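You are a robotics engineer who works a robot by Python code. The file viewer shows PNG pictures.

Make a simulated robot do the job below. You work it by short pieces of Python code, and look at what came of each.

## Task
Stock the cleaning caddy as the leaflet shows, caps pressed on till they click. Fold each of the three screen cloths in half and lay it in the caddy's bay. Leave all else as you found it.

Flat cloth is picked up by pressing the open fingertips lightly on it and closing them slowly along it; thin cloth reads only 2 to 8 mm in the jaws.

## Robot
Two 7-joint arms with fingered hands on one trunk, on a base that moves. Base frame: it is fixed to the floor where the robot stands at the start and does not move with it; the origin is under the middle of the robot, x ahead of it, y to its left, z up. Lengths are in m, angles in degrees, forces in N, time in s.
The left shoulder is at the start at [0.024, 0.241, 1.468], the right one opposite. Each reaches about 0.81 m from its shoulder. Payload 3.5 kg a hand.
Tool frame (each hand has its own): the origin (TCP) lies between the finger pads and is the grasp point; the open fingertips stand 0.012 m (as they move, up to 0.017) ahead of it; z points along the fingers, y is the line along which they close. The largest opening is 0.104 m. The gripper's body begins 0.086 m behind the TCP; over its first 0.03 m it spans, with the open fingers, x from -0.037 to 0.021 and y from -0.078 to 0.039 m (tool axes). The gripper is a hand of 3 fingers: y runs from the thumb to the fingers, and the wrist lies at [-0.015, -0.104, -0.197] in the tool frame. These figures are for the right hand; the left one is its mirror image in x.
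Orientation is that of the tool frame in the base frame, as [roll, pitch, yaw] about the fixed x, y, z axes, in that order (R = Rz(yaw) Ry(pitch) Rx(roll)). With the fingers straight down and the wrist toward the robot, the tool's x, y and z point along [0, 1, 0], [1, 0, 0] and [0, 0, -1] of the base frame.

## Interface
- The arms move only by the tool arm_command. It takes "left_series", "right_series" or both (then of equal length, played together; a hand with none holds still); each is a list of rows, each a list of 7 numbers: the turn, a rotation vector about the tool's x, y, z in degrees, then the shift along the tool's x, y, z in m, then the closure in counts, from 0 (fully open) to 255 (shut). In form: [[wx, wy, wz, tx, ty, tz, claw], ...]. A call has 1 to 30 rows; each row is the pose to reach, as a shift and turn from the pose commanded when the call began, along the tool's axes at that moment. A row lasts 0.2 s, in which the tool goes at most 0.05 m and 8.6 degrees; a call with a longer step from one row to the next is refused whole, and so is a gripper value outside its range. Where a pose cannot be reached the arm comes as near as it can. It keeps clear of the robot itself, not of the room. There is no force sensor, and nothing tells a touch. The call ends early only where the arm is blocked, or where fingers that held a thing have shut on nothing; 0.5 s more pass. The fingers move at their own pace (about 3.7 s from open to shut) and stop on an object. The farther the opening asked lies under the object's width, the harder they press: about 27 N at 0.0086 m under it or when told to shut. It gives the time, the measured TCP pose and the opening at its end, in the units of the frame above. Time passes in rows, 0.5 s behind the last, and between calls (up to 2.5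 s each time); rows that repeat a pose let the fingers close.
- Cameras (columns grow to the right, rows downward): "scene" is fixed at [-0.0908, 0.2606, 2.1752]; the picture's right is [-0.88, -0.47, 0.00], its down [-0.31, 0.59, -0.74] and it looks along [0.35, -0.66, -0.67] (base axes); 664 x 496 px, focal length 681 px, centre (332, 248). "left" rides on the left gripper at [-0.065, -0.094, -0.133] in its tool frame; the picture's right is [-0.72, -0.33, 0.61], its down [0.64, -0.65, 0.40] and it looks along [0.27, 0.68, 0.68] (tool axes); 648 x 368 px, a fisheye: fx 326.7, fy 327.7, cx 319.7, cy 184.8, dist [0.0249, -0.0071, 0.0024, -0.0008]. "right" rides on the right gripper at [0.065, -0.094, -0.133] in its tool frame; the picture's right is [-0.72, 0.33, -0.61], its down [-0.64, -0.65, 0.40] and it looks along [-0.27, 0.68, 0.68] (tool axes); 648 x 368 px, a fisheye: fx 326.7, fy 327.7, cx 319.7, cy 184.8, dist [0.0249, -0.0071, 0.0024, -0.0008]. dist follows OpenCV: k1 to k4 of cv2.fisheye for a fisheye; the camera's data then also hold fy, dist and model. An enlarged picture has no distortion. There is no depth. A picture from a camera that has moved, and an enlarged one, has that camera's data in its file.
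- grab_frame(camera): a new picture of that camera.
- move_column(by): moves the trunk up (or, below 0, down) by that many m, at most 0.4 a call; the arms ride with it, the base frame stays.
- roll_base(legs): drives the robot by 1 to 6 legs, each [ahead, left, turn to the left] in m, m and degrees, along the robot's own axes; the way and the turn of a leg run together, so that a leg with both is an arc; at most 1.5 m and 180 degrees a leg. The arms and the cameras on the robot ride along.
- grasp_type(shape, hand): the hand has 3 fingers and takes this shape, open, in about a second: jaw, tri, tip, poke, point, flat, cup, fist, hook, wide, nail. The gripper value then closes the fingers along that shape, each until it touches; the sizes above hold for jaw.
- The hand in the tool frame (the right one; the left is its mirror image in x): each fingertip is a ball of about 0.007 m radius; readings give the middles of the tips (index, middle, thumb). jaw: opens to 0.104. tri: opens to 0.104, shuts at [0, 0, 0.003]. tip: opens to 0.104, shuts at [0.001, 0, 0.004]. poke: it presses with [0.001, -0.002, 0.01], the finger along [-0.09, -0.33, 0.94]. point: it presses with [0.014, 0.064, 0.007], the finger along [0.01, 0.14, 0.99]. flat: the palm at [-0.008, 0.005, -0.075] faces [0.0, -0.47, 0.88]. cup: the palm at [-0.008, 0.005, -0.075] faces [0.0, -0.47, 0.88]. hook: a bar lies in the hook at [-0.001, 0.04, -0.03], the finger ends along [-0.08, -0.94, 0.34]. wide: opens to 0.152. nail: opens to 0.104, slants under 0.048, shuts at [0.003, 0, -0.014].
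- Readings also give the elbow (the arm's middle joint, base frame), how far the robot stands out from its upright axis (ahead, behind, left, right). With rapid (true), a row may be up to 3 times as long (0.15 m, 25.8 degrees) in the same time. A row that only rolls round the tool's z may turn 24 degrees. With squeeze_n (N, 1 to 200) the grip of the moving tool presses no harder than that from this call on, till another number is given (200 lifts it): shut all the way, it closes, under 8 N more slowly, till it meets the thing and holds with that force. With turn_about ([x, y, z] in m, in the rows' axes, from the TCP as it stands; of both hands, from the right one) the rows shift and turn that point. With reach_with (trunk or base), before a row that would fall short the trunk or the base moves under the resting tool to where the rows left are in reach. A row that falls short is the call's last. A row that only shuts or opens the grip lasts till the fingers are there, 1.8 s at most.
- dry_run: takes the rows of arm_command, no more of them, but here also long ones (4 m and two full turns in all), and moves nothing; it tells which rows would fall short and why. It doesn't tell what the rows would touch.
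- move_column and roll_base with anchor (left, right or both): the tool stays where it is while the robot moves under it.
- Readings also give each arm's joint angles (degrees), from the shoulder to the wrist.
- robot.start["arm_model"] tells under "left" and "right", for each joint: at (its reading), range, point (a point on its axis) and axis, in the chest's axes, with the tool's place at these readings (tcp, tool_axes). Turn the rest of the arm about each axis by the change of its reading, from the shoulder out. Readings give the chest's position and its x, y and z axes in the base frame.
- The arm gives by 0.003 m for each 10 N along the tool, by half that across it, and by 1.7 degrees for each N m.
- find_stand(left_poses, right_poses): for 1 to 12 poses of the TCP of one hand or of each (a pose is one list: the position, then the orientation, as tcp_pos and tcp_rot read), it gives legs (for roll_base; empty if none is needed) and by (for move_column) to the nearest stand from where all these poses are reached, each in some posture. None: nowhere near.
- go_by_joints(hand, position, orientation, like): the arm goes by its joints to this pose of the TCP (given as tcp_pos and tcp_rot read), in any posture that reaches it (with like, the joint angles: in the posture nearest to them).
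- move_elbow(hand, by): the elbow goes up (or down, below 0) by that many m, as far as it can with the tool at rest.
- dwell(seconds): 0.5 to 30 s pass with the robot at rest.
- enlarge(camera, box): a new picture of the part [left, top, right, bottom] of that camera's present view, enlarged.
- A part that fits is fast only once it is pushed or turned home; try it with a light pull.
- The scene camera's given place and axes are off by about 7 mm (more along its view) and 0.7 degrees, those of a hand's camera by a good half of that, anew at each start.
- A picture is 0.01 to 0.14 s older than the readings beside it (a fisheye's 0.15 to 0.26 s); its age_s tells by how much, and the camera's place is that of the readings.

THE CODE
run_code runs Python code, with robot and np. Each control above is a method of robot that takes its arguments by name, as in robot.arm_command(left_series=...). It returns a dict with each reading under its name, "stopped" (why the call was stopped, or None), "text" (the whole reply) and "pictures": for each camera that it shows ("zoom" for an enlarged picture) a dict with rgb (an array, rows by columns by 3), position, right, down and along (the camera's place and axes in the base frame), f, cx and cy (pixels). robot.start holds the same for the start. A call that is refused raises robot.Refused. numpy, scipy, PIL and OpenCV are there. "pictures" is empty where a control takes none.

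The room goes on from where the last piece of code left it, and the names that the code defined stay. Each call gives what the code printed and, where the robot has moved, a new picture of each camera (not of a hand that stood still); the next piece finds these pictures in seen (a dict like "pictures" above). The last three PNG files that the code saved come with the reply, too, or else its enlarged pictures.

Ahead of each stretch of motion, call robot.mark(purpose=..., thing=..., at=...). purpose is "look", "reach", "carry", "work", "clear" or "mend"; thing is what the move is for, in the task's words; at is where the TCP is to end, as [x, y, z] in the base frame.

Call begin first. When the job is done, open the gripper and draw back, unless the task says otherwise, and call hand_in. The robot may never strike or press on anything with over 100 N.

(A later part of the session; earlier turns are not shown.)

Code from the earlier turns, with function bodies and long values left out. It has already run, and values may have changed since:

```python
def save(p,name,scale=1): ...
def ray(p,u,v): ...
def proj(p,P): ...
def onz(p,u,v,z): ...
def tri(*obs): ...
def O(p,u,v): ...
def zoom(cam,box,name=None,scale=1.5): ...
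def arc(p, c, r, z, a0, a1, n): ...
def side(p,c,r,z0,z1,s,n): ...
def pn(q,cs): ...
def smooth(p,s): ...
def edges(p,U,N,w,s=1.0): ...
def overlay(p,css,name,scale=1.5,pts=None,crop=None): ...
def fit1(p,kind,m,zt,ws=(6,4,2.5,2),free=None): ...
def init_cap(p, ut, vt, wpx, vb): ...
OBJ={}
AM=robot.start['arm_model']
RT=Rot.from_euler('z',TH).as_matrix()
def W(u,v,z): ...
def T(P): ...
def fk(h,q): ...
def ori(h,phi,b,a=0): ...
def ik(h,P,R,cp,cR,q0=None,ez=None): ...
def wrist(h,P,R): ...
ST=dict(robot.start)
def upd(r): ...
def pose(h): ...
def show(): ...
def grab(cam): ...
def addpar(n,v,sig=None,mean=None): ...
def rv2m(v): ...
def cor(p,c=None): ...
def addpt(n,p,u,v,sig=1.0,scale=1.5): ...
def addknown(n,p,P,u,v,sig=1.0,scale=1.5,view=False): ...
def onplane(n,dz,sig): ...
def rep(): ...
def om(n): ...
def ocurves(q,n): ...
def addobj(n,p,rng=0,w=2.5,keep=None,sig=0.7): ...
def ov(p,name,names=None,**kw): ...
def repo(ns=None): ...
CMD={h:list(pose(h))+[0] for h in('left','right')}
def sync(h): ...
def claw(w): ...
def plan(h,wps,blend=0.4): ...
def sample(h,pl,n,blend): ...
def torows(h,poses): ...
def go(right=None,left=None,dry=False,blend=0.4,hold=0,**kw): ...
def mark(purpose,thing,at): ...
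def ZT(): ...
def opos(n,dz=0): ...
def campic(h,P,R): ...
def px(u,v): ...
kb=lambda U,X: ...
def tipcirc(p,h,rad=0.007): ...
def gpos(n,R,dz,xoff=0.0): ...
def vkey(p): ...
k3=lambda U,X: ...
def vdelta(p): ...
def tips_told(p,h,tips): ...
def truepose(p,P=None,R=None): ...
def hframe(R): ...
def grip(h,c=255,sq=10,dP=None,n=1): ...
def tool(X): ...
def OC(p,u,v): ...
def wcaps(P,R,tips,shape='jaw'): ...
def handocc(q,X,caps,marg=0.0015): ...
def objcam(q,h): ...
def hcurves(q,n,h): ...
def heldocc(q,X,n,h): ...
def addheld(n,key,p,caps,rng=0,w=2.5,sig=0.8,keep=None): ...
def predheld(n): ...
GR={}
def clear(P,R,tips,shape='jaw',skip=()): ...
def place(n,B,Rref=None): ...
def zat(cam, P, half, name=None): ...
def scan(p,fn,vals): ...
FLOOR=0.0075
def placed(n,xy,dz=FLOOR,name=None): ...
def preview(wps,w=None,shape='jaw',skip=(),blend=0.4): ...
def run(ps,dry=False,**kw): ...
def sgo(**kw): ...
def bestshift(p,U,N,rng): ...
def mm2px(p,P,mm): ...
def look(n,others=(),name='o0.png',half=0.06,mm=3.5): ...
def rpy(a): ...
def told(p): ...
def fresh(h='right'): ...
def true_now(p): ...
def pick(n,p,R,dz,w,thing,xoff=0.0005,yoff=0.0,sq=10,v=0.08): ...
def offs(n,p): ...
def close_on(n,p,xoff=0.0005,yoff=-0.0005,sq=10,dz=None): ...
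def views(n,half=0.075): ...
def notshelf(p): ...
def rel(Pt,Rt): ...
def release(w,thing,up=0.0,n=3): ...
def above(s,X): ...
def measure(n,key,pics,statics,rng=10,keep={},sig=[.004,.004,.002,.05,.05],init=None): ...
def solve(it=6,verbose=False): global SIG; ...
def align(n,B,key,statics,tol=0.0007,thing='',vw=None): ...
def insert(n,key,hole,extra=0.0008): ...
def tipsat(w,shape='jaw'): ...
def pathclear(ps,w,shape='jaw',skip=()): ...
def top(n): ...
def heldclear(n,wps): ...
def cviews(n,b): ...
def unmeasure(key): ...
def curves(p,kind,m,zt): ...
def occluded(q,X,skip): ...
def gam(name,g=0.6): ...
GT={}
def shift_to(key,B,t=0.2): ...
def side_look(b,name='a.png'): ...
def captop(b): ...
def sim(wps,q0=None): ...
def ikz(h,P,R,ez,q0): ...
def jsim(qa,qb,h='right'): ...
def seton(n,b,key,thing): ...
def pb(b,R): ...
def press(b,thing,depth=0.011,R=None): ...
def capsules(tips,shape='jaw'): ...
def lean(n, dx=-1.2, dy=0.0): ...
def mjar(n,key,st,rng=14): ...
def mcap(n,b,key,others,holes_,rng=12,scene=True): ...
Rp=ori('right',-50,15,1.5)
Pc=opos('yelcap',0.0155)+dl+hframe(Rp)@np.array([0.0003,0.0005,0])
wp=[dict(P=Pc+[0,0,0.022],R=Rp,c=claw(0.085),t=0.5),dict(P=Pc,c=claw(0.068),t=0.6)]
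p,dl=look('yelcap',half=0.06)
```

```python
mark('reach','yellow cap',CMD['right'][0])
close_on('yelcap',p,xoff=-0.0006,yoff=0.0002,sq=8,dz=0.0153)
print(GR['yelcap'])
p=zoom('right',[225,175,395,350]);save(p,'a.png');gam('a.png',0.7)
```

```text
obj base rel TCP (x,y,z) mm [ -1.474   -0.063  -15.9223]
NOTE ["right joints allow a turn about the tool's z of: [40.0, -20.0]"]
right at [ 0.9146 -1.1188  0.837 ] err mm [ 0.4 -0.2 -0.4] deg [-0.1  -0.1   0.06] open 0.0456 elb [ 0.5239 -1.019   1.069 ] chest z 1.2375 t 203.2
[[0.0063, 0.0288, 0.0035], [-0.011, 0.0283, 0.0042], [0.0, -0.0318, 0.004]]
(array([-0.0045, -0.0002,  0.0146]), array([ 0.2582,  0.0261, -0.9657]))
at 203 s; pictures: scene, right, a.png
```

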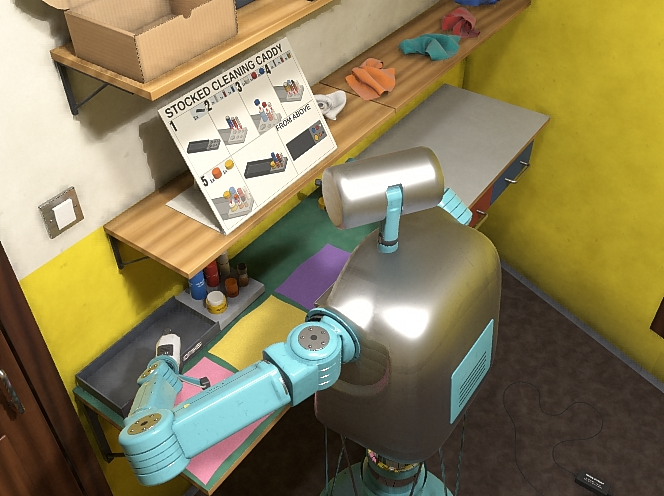

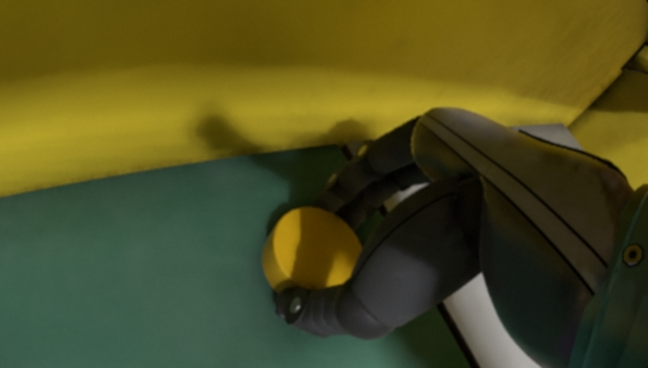

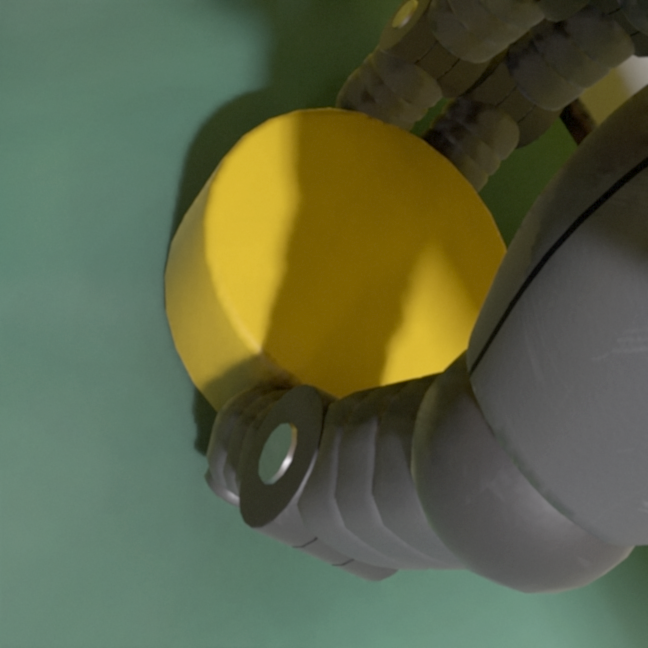

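```python
P,R,c=CMD['right']
Rj=ori('right',-40,15,1.5)
B=top('yellowC')+[0,0,0.006]
Pt,Rt=place('yelcap',B,Rj);Pt=Pt+W(0.0015,0,0)
print(T(Pt))
wp=[dict(P=P+W(-0.004,0.004,0.02),v=0.1),dict(P=W(0.835,-0.97,0.895)),dict(P=W(0.785,-0.74,0.916),R=Rt),dict(P=W(0.795,-0.625,0.918)),dict(P=Pt+W(-0.025,-0.005,0.004),v=0.15),dict(P=Pt,v=0.07)]
preview(wp,0.05,'jaw');heldclear('yelcap',wp);sim(wp);print(go(right=wp,dry=True)['ok'])
```

```text
[ 0.8685 -0.5642  0.9136]
clearances {'wall': 35.4, 'table': 4.4, 'shelf': 23.5, 'brushC': 22.3, 'orcapC': 8.7, 'orangeC': 15.8, 'yellowC': 10.6, 'blueC': 12.9, 'bluecapC': 12.9, 'redcapC': 28.2, 'redC': 34.1}
held clearances {'orangeC': 13.6, 'orcapC': 13.6, 'yellowC': 6.0, 'blueC': 23.3, 'bluecapC': 23.3}
[ 0.9132 -1.1176  0.8425] [ 42.  45. -26.  56.  29. -49.  57.] 0.0 [ 0.5216 -1.0214  1.07  ]
[ 0.8941 -1.0836  0.8653] [ 35.  48. -24.  73.  26. -58.  66.] 0.0 [ 0.4942 -1.037   1.0659]
[ 0.8595 -1.0172  0.8827] [ 27.  50. -23.  94.  21. -70.  78.] 0.0 [ 0.4677 -1.0438  1.0569]
[ 0.8308 -0.9478  0.8967] [ 25.  48. -25. 108.  16. -81.  85.] 0.0 [ 0.4626 -1.035   1.0438]
[ 0.8139 -0.8729  0.9039] [ 27.  41. -31. 116.  10. -90.  87.] 0.0 [ 0.476  -1.0084  1.0243]
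[ 0.7976 -0.7979  0.9107] [ 30.  33. -38. 120.   4. -99.  88.] 0.0 [ 0.4956 -0.9699  1.0057]
[ 0.7876 -0.7223  0.916 ] [  34.   23.  -46.  118.   -2. -105.   90.] 0.0 [ 0.5193 -0.9177  0.9929]
[ 0.7944 -0.6468  0.9176] [  39.   11.  -52.  109.   -7. -108.   92.] 0.0 [ 0.5443 -0.8528  0.993 ]
[ 0.8228 -0.593   0.9178] [  44.    1.  -54.   95.   -8. -105.   93.] 0.0 [ 0.5654 -0.8018  1.0088]
[ 0.8554 -0.567   0.9157] [  49.   -4.  -54.   82.   -8. -100.   94.] 0.0 [ 0.5803 -0.7726  1.0277]
[ 0.8685 -0.5642  0.9136] [ 50.  -5. -53.  78.  -7. -97.  94.] 0.0 [ 0.5851 -0.7667  1.0343]
[ 0.8685 -0.5642  0.9136] [ 50.  -5. -53.  78.  -7. -97.  94.] 0.0 [ 0.5851 -0.7667  1.0343]
True
at 203 s; pictures: scene
```

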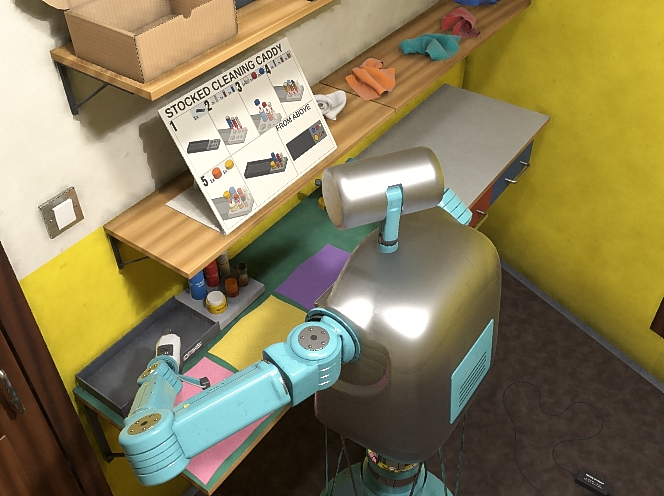

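```python
mark('carry','yellow cap',Pt)
go(right=wp)
GT.pop('yelcap',None)
vs=mcap('yelcap','yellowC','h_yc0',['orangeC'],['hyellow','hblue','horange'],scene=True)
```

```text
NOTE ["right joints allow a turn about the tool's z of: [50.0, -100.0]"]
right at [ 0.8691 -0.5642  0.9127] err mm [ 0.6  0.  -0.9] deg [ 0.12  0.09 -0.06] open 0.0448 elb [ 0.6004 -0.78    1.049 ] chest z 1.2376 t 207.8
[('right', ([0.0, 0.0], 41)), ('hyellow', ([0.0, 0.0], 10)), ('yellowC', ([0.0, 0.0], 8)), ('left', ([0.0, 0.0], 61)), ('yellowC', ([0.0, 0.0], 36)), ('orangeC', None), ('scene', ([0.0, 0.0], 57)), ('yellowC', ([0.0, 0.0], 22))]
base [ 0.8658 -0.5631  0.8987] above table 0.0771 tilt(axis lean u,v deg) [ 0.2372 -1.1005] sig [0.3333 0.3347 0.3569] [0.2296 0.1795]
off from neck top mm [-1.1567  1.6979  6.5211] above shoulder 18.54 view [-1.1725 -0.4424  0.4143]
at 208 s; pictures: scene, right, m.png
```

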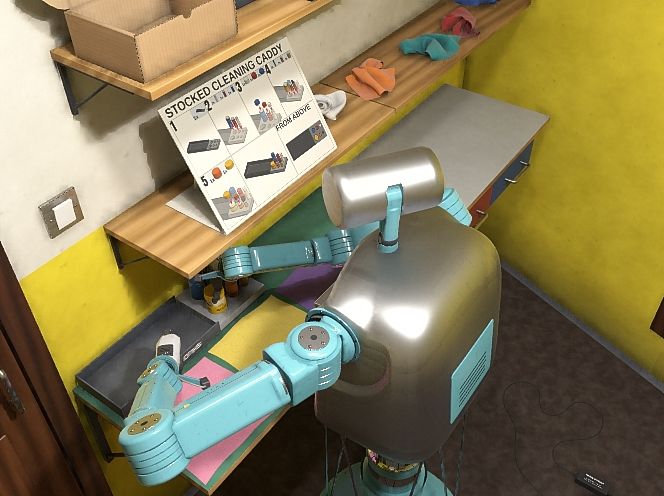

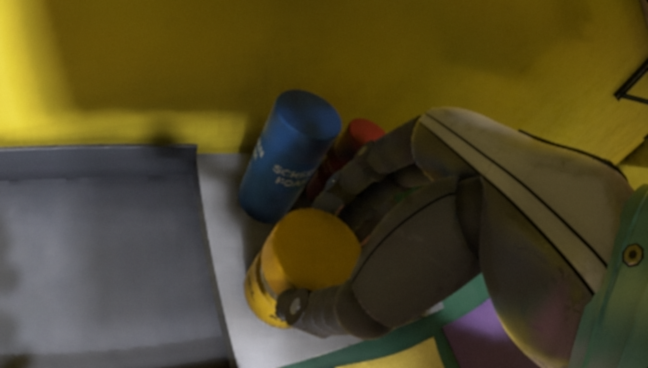

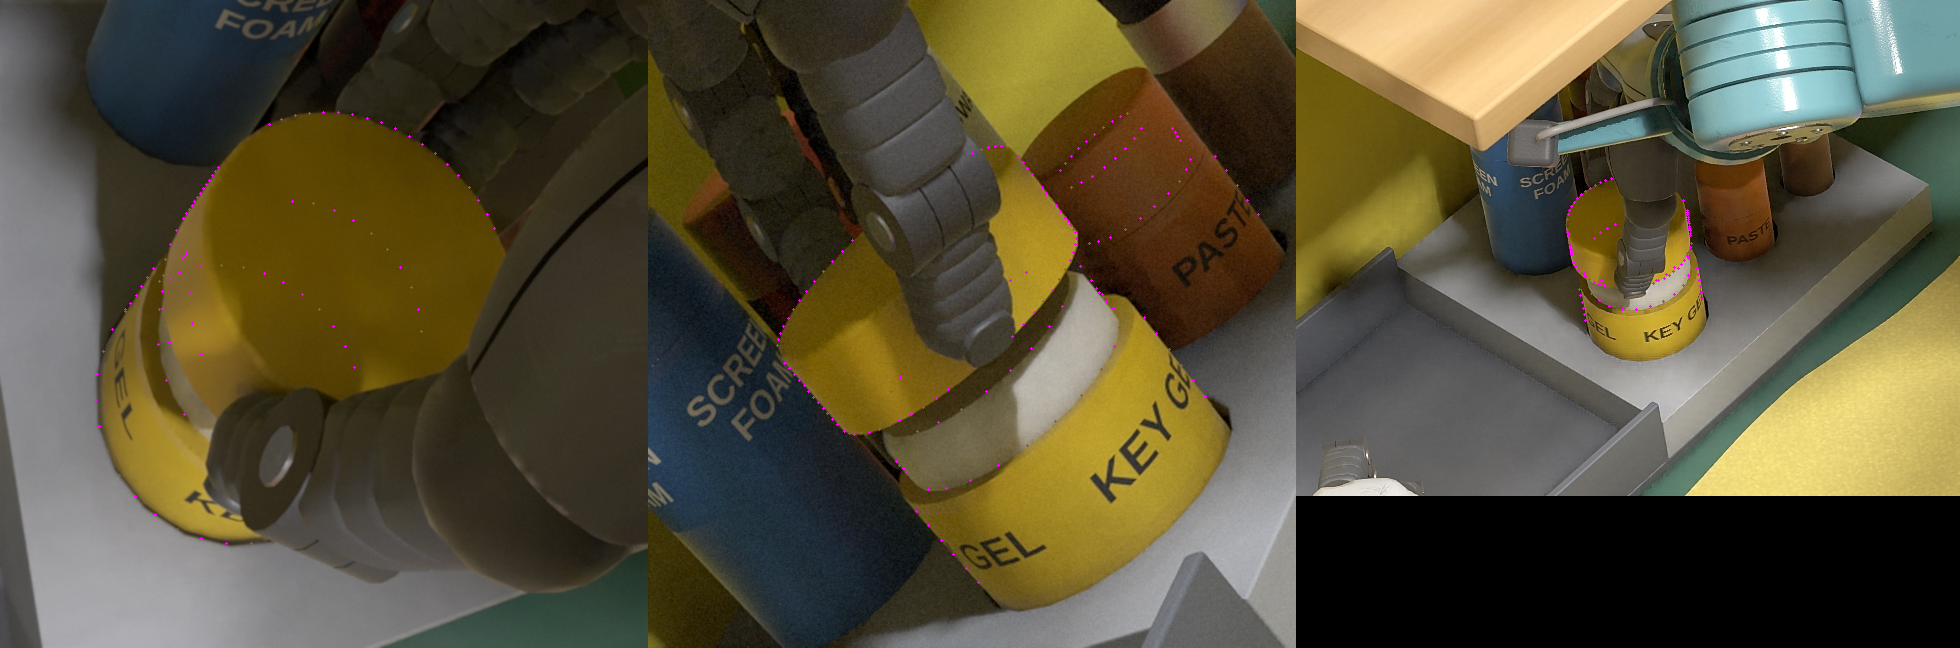

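```python
seton('yelcap','yellowC','h_yc0','yellow cap')
print(ST['right_fingertips'])
```

```text
NOTE ["right joints allow a turn about the tool's z of: [50.0, -100.0]"]
right at [ 0.8701 -0.5661  0.8964] err mm [ 0.4 -0.2  0.8] deg [ 0.07 -0.13 -0.01] open 0.0448 elb [ 0.6022 -0.7858  1.05  ] chest z 1.2372 t 209.3
[[0.0058, 0.0276, 0.0034], [-0.0101, 0.029, 0.0041], [0.0, -0.0318, 0.004]]
at 209 s; pictures: scene, right, a.png
```

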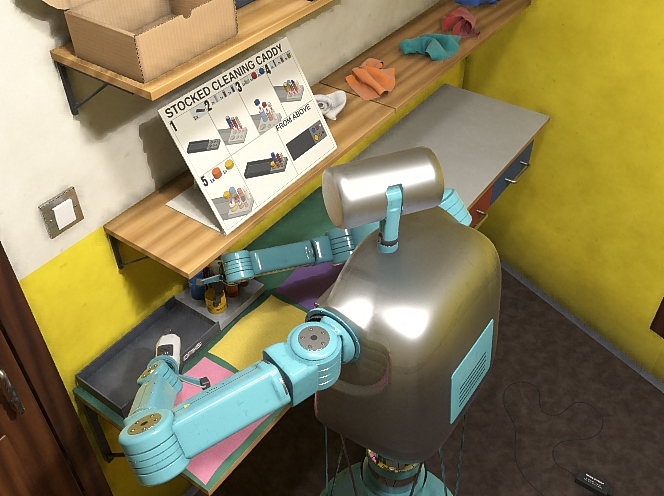

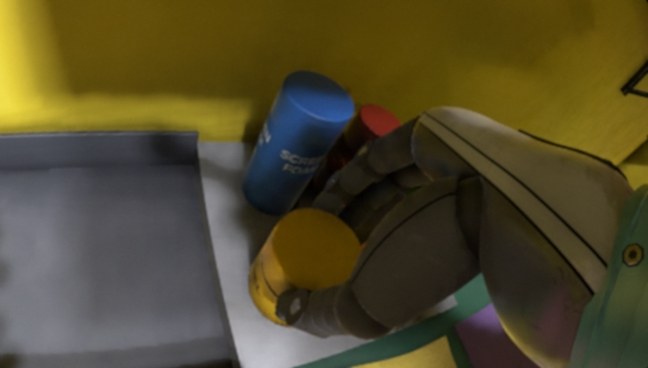

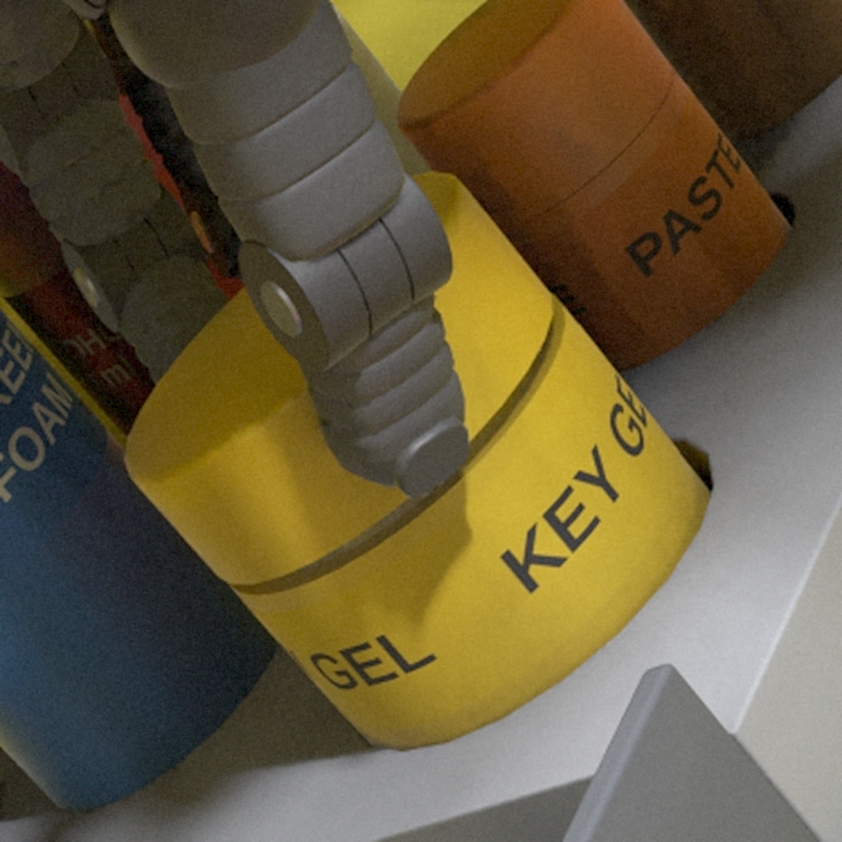

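```python
P,R,c=CMD['right']
release(0.061,'yellow cap',0.0008,2)
ct=opos('yellowC',FLOOR+om('yellowC')[3]+0.0184)
Pp=ct+W(0.0016,-0.0003,0)+hframe(R)@np.array([0.0025,0.0005,0.0125])
Pa=Pp+[0,0,0.008];print(T(Pp),T(P))
print(clear(Pa,R,tipsat(0.061,'jaw'),'jaw',skip=('yelcapC',)))
mark('reach','yellow cap',Pa)
go(right=[dict(P=np.r_[P[:2],Pa[2]-0.006],v=0.06),dict(P=Pa,t=0.2)],blend=0.2)
grip('right',255,27)
grip('right',255,27) if ST['right_opening']>0.004 else None
print(ST['right_fingertips'])
l=side_look('yellowC')
```

```text
NOTE ["right joints allow a turn about the tool's z of: [50.0, -100.0]"]
right at [ 0.8699 -0.566   0.8962] err mm [ 0.3 -0.1 -0.2] deg [0.12 0.09 0.04] open 0.0602 elb [ 0.6022 -0.7858  1.05  ] chest z 1.2371 t 210.6
[ 0.8705 -0.5635  0.9111] [ 0.8697 -0.5659  0.8956]
{'blueC': 7.5, 'redC': 29.4, 'bluecapC': 7.5, 'redcapC': 23.8, 'yellowC': 17.6, 'orangeC': 28.8, 'orcapC': 22.5, 'shelf': np.float64(22.3)}
NOTE ["right joints allow a turn about the tool's z of: [50.0, -100.0]"]
right at [ 0.8709 -0.5638  0.9185] err mm [ 0.4 -0.2 -0.6] deg [ 0.12  0.09 -0.06] open 0.0602 elb [ 0.6079 -0.783   1.057 ] chest z 1.2372 t 211.7
NOTE ["right joints allow a turn about the tool's z of: [50.0, -100.0]"]
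right at [ 0.8709 -0.5637  0.9184] err mm [ 0.4 -0.1 -0.7] deg [0.06 0.01 0.01] open 0.0 elb [ 0.6079 -0.783   1.057 ] chest z 1.2372 t 214.7
[[0.006, 0.0027, 0.0042], [-0.0115, 0.0029, 0.0028], [-0.0005, -0.0042, 0.0022]]
at 215 s; pictures: scene, right, a.png
```

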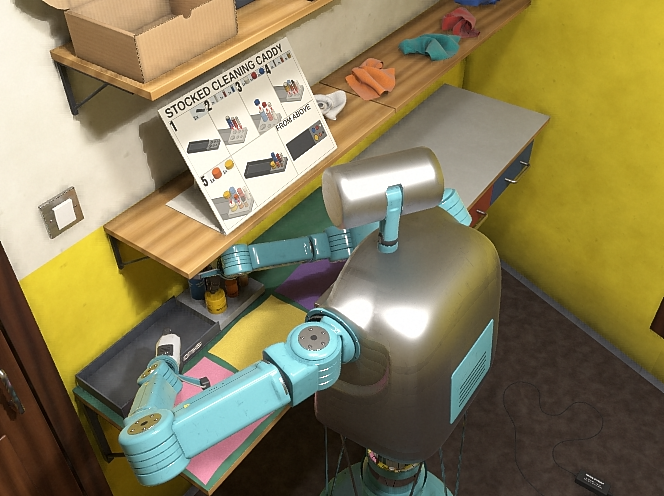

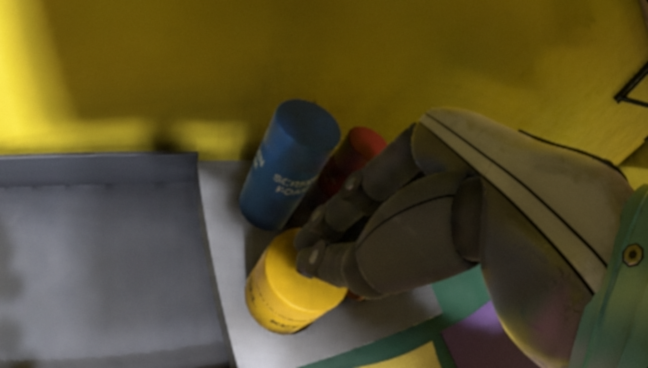

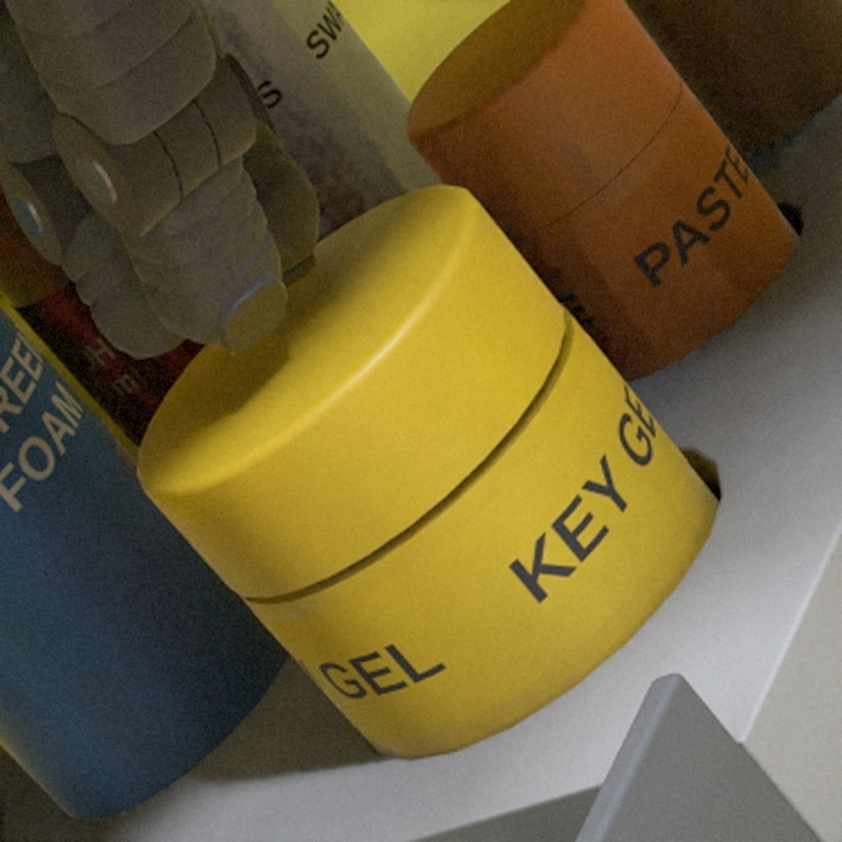

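```python
mark('work','yellow cap',Pp-[0,0,0.001])
go(right=[dict(P=Pp+[0,0,0.002],v=0.03),dict(P=Pp-[0,0,0.0155],v=0.02)],blend=0.2)
print(ST['right_fingertips']);l=side_look('yellowC','b.png')
mark('clear','yellow cap',Pa)
go(right=[dict(P=Pa,v=0.06)],blend=0.2)
l=side_look('yellowC','a.png')
```

```text
NOTE ["right joints allow a turn about the tool's z of: [50.0, -100.0]"]
right at [ 0.8731 -0.5651  0.9091] err mm [ 2.6 -1.5 13.5] deg [-0.06 -0.76  0.03] open 0.0 elb [ 0.6049 -0.7834  1.054 ] chest z 1.2374 t 216.5
[[0.0075, 0.0029, 0.004], [-0.01, 0.001, 0.0002], [-0.0006, 0.0, 0.0012]]
NOTE ["right joints allow a turn about the tool's z of: [50.0, -100.0]"]
right at [ 0.8706 -0.5634  0.919 ] err mm [ 0.   0.1 -0.1] deg [-0.   -0.06 -0.01] open 0.0 elb [ 0.609  -0.7839  1.059 ] chest z 1.2373 t 217.5
at 217 s; pictures: scene, b.png, a.png
```

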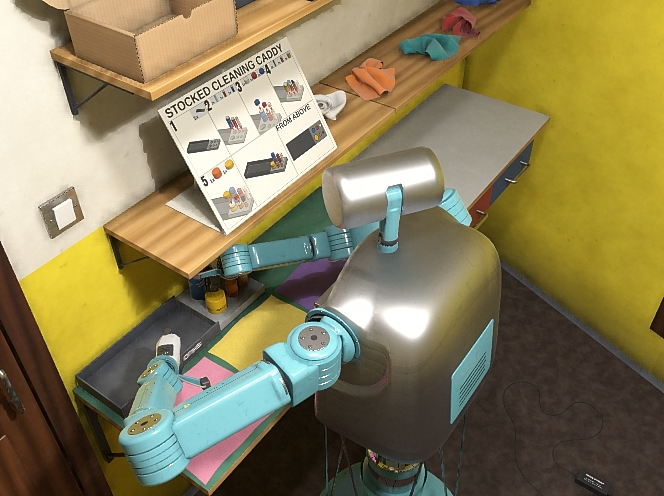

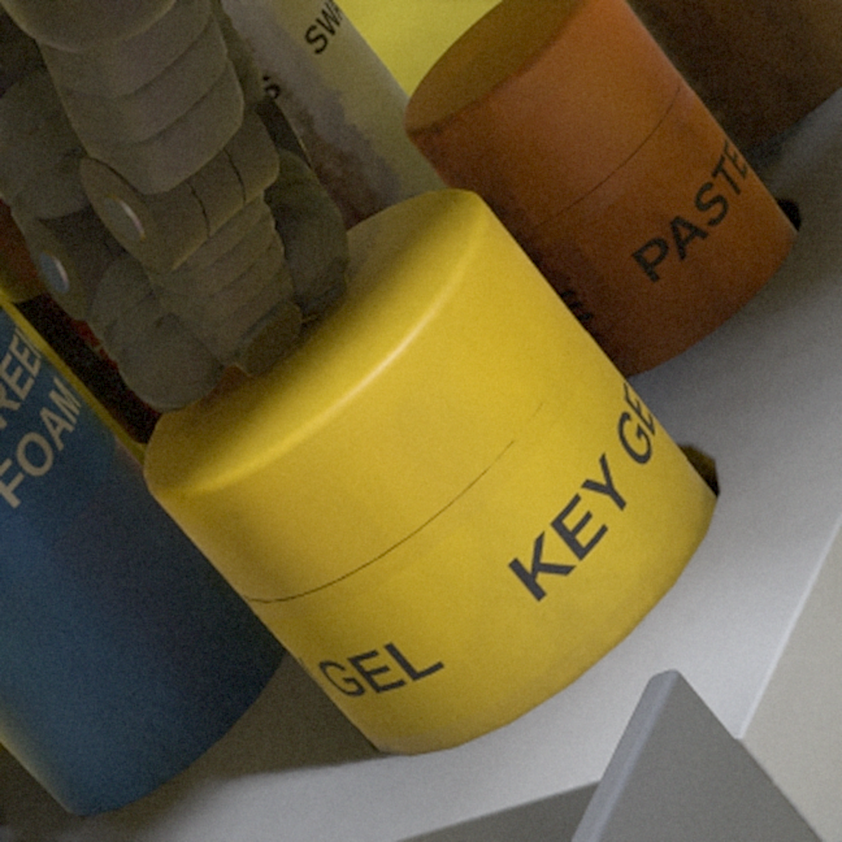

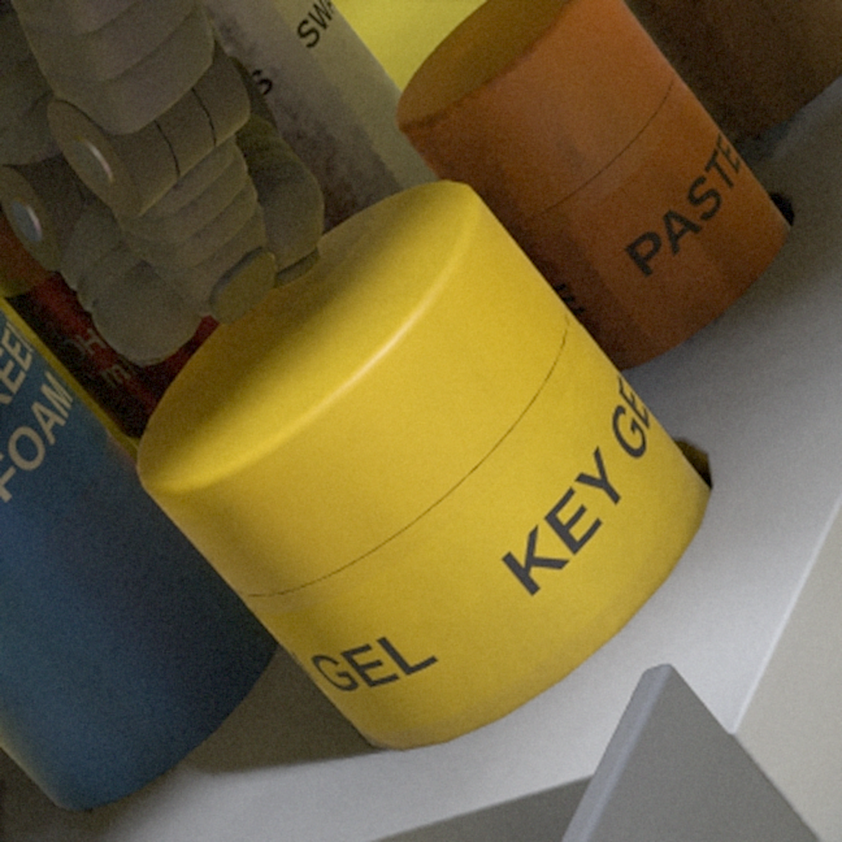

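```python
OBJ['yelcapC']['dz']=FLOOR+om('yellowC')[3]
fresh();show()
l=grab('left');save(l,'l.png',1.6)
s=zat('scene',W(0.72,-0.45,0.83),0.3);save(s,'s.png',1.6)
r_=zoom('right',[0,100,300,368]);save(r_,'r.png',1.4)
am=robot.start['arm_model']
for h in('left','right'):
    print(h,[j['range'] for j in am[h]['joints']] if 'joints' in am[h] else am[h].keys())
```

```text
left T [ 0.7602 -0.3307  0.9352] rot [158.0, 0.1, 40.0] open 0.1037 q [98.0, 74.5, -125.0, 116.9, 15.2, -3.3, 60.7] elb [ 0.456  -0.0541  1.222 ]
right T [ 0.8713 -0.5629  0.9191] rot [178.496  -14.9721  42.3783] open 0.0 q [57.6, -1.5, -62.8, 77.4, 3.9, -97.6, 101.8] elb [ 0.609  -0.7839  1.059 ]
t 217.5 base [0.2233, -0.6158, -6.9] chest [ 0.3415 -0.5813  1.2373] [0.59, 0.24, 0.6, 0.3]
left dict_keys(['at', 'range', 'point', 'axis', 'slides', 'tcp', 'tool_axes'])
right dict_keys(['at', 'range', 'point', 'axis', 'slides', 'tcp', 'tool_axes'])
at 217 s; pictures: l.png, s.png, r.png
```

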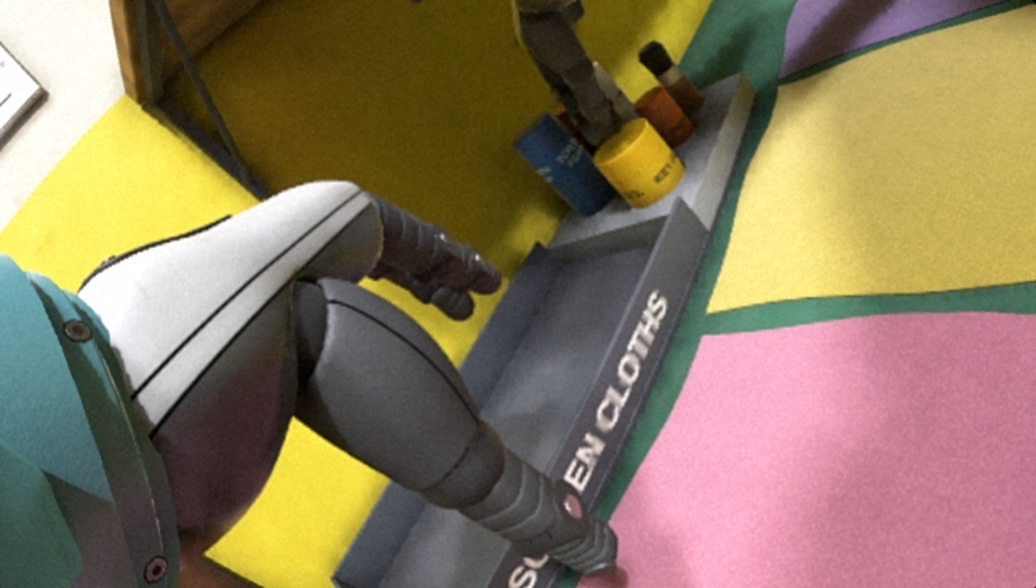

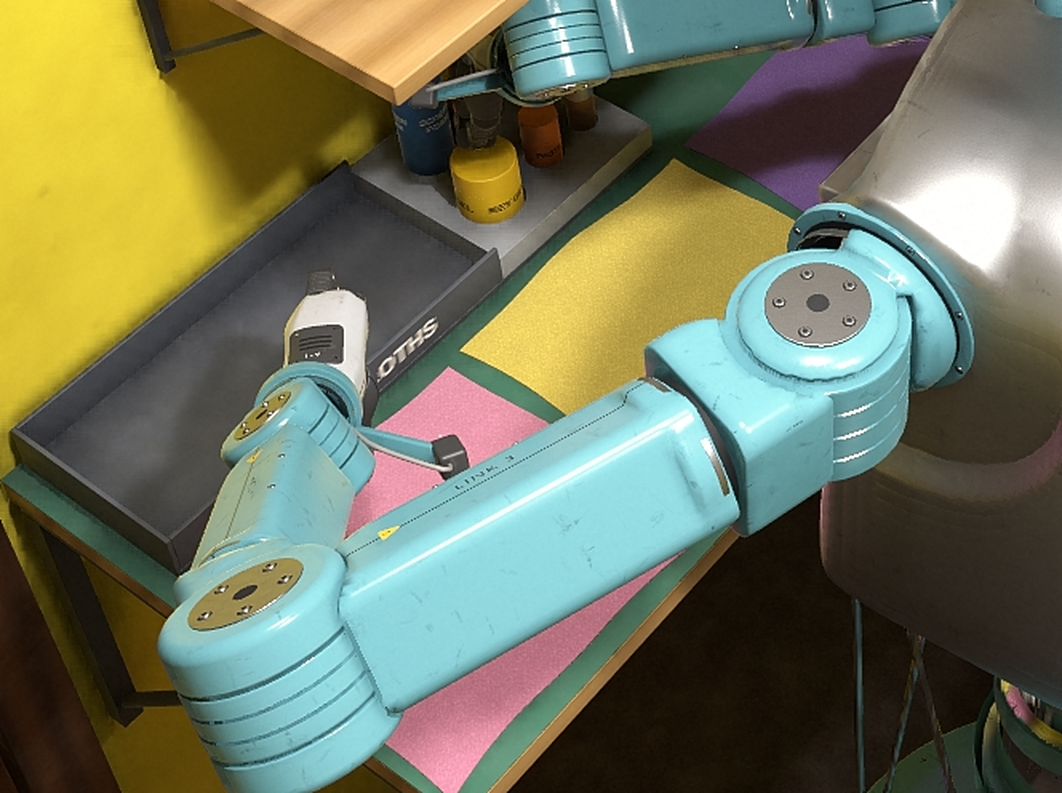

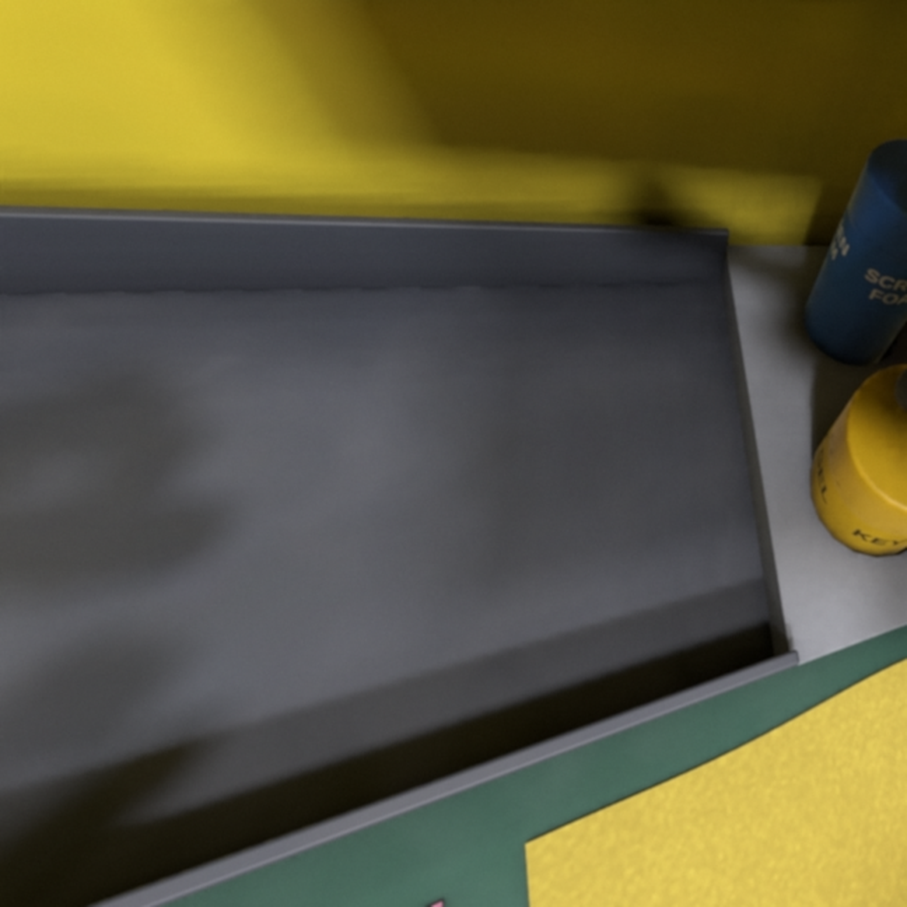

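```python
for h in('left','right'): print(h,np.array(AM[h]['range']).T)
cp=np.array(ST['chest position']);cR=np.array(ST['chest axes']).T
for h in('left','right'):
    p_,r_,pts=fk(h,ST[h+'_joint angles']);print(h,[T(cp+cR@a) for a in pts])
a=zat('left',W(0.76,-0.445,0.823),0.07);save(a,'a.png',1.4)
b=zat('left',W(0.79,-0.58,0.823),0.14);save(b,'b.png',1.4)
c=zat('left',W(0.65,-0.44,0.823),0.07);save(c,'c.png',1.4)
```

```text
left [[ -66.  -23. -147.    2. -164. -115. -172.]
 [ 170.  147.  147.  144.  164.  115.  172.]]
right [[ -66.  -23. -147.    2. -164. -115. -172.]
 [ 170.  147.  147.  144.  164.  115.  172.]]
left [array([ 0.3586, -0.4075,  1.2352]), array([ 0.3575, -0.3405,  1.2353]), array([ 0.3803, -0.253 ,  1.2361]), array([ 0.4567, -0.0546,  1.2225]), array([ 0.5281, -0.0878,  1.172 ]), array([ 0.6439, -0.2055,  1.0792]), array([ 0.6788, -0.2371,  1.0509])]
right [array([ 0.3642, -0.7545,  1.2352]), array([ 0.3653, -0.8215,  1.2352]), array([ 0.4362, -0.818 ,  1.1791]), array([ 0.6088, -0.7841,  1.0589]), array([ 0.6663, -0.7102,  1.0595]), array([ 0.745 , -0.5435,  1.1028]), array([ 0.7784, -0.5568,  1.0612])]
at 217 s; pictures: a.png, b.png, c.png
```

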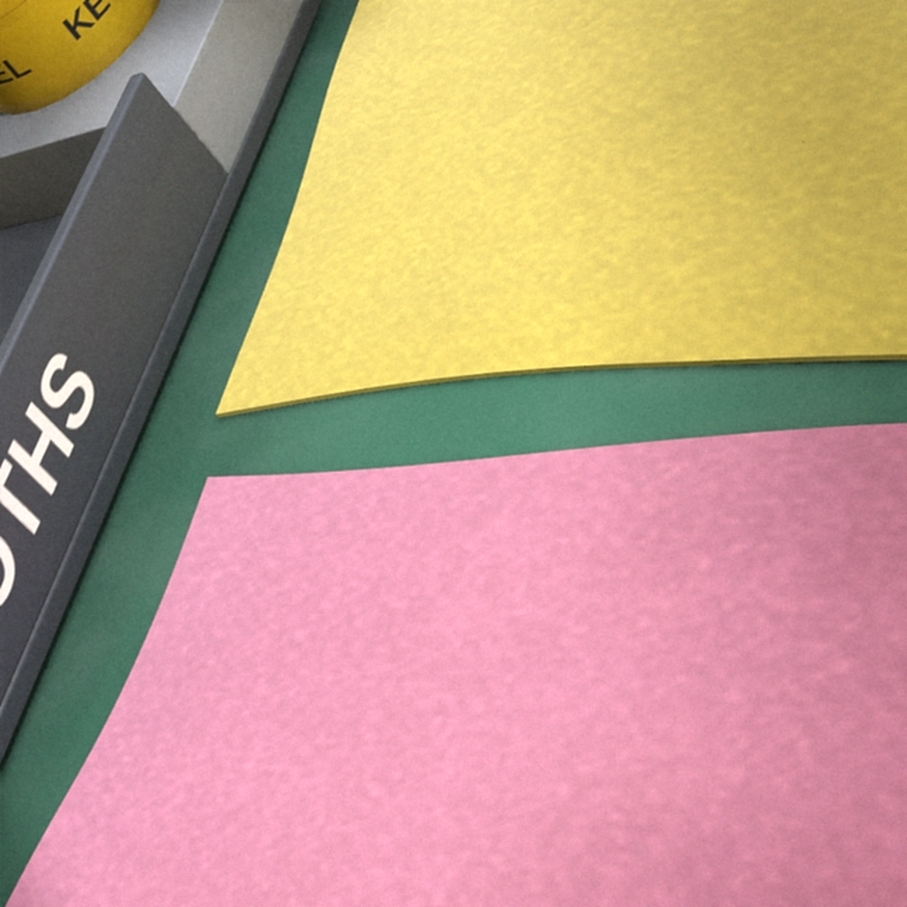

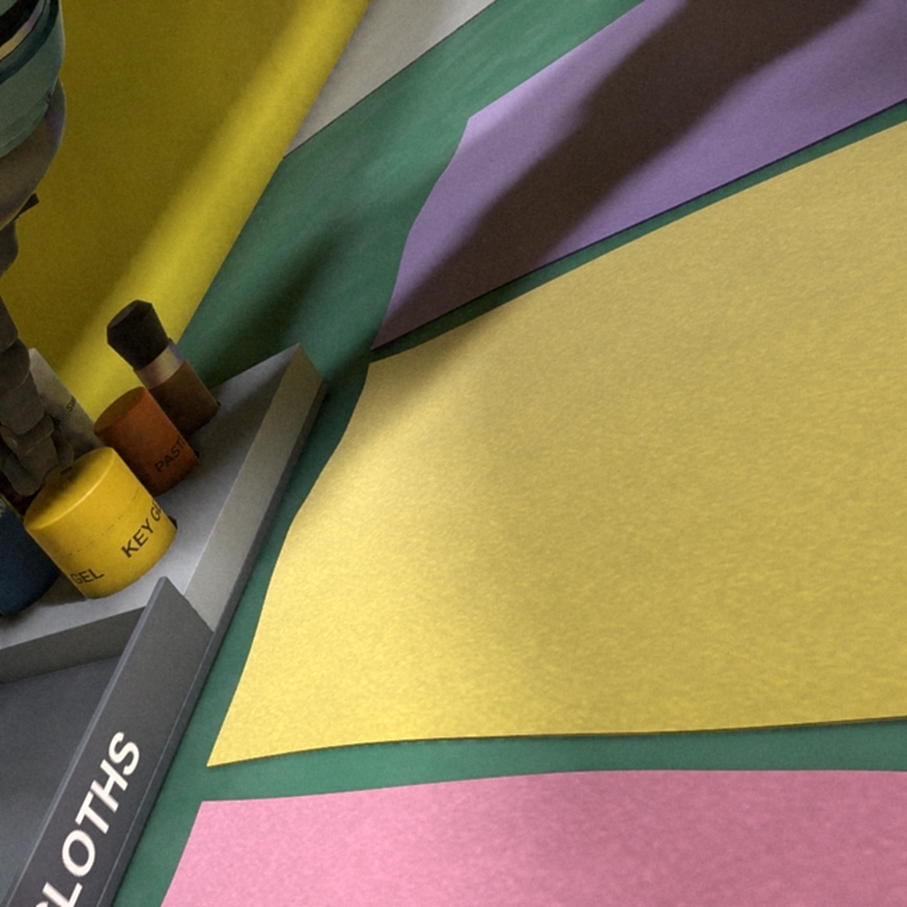

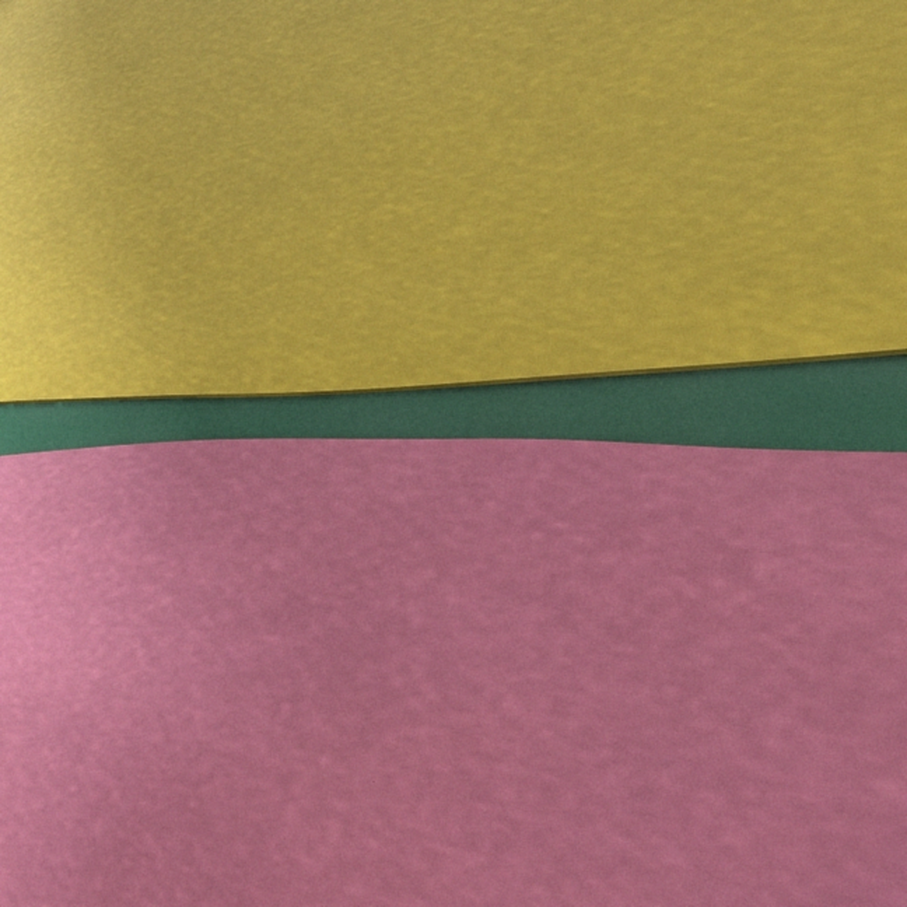

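```python
import cv2
from PIL import Image, ImageDraw
def topview(pics,u0,u1,v0,v1,z,res=0.0008,grid=0.05,name=None):
    us=np.arange(u1,u0,-res);vs=np.arange(v1,v0,-res);U,V=np.meshgrid(us,vs,indexing='ij')
    X=np.stack([U,V,np.full_like(U,z)],-1).reshape(-1,3)@RT.T
    out=np.zeros((len(us),len(vs),3),np.uint8);done=np.zeros(out.shape[:2],bool)
    for p in pics:
        q=cor(p);uv=proj(q,X).reshape(len(us),len(vs),2).astype(np.float32);im=np.asarray(p['rgb'])
        front=((X-q['position'])@q['along']>0.01).reshape(U.shape)
        ok=(uv[...,0]>1)&(uv[...,0]<im.shape[1]-2)&(uv[...,1]>1)&(uv[...,1]<im.shape[0]-2)&front&~done
        w=cv2.remap(im,uv[...,0],uv[...,1],cv2.INTER_LINEAR);out[ok]=w[ok];done|=ok
    if name:
        I=Image.fromarray(out);d=ImageDraw.Draw(I)
        for u in np.arange(np.ceil(u0/grid)*grid,u1,grid):
            y=(u1-u)/res;d.text((2,y-5),'%.2f'%u,fill=(255,255,255))
            for v in np.arange(np.ceil(v0/grid)*grid,v1,grid):
                x=(v1-v)/res;d.line([x-3,y,x+3,y],fill=(255,0,0));d.line([x,y-3,x,y+3],fill=(255,0,0))
        for v in np.arange(np.ceil(v0/grid)*grid,v1,grid): d.text(((v1-v)/res-14,2),'%.2f'%v,fill=(255,255,255))
        I.save(name)
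    return out,us,vs
print(np.allclose(W(0.5,-0.3,0.8),RT@np.array([0.5,-0.3,0.8])))
s1=zat('scene',W(0.88,-0.33,0.85),0.16);r1=zoom('right',[0,100,300,368]);rr=grab('right')
topview([s1],0.78,1.02,-0.58,-0.15,0.865,res=0.0005,grid=0.02,name='a.png')
topview([r1,rr],0.78,1.02,-0.58,-0.15,0.865,res=0.0005,grid=0.02,name='b.png');gam('b.png',0.7)
l1=zat('left',W(0.86,-0.44,0.85),0.12);ll=grab('left')
topview([l1,ll],0.78,1.02,-0.58,-0.15,0.865,res=0.0005,grid=0.02,name='c.png')
```

```text
True
at 217 s; pictures: a.png, b.png, c.png
```

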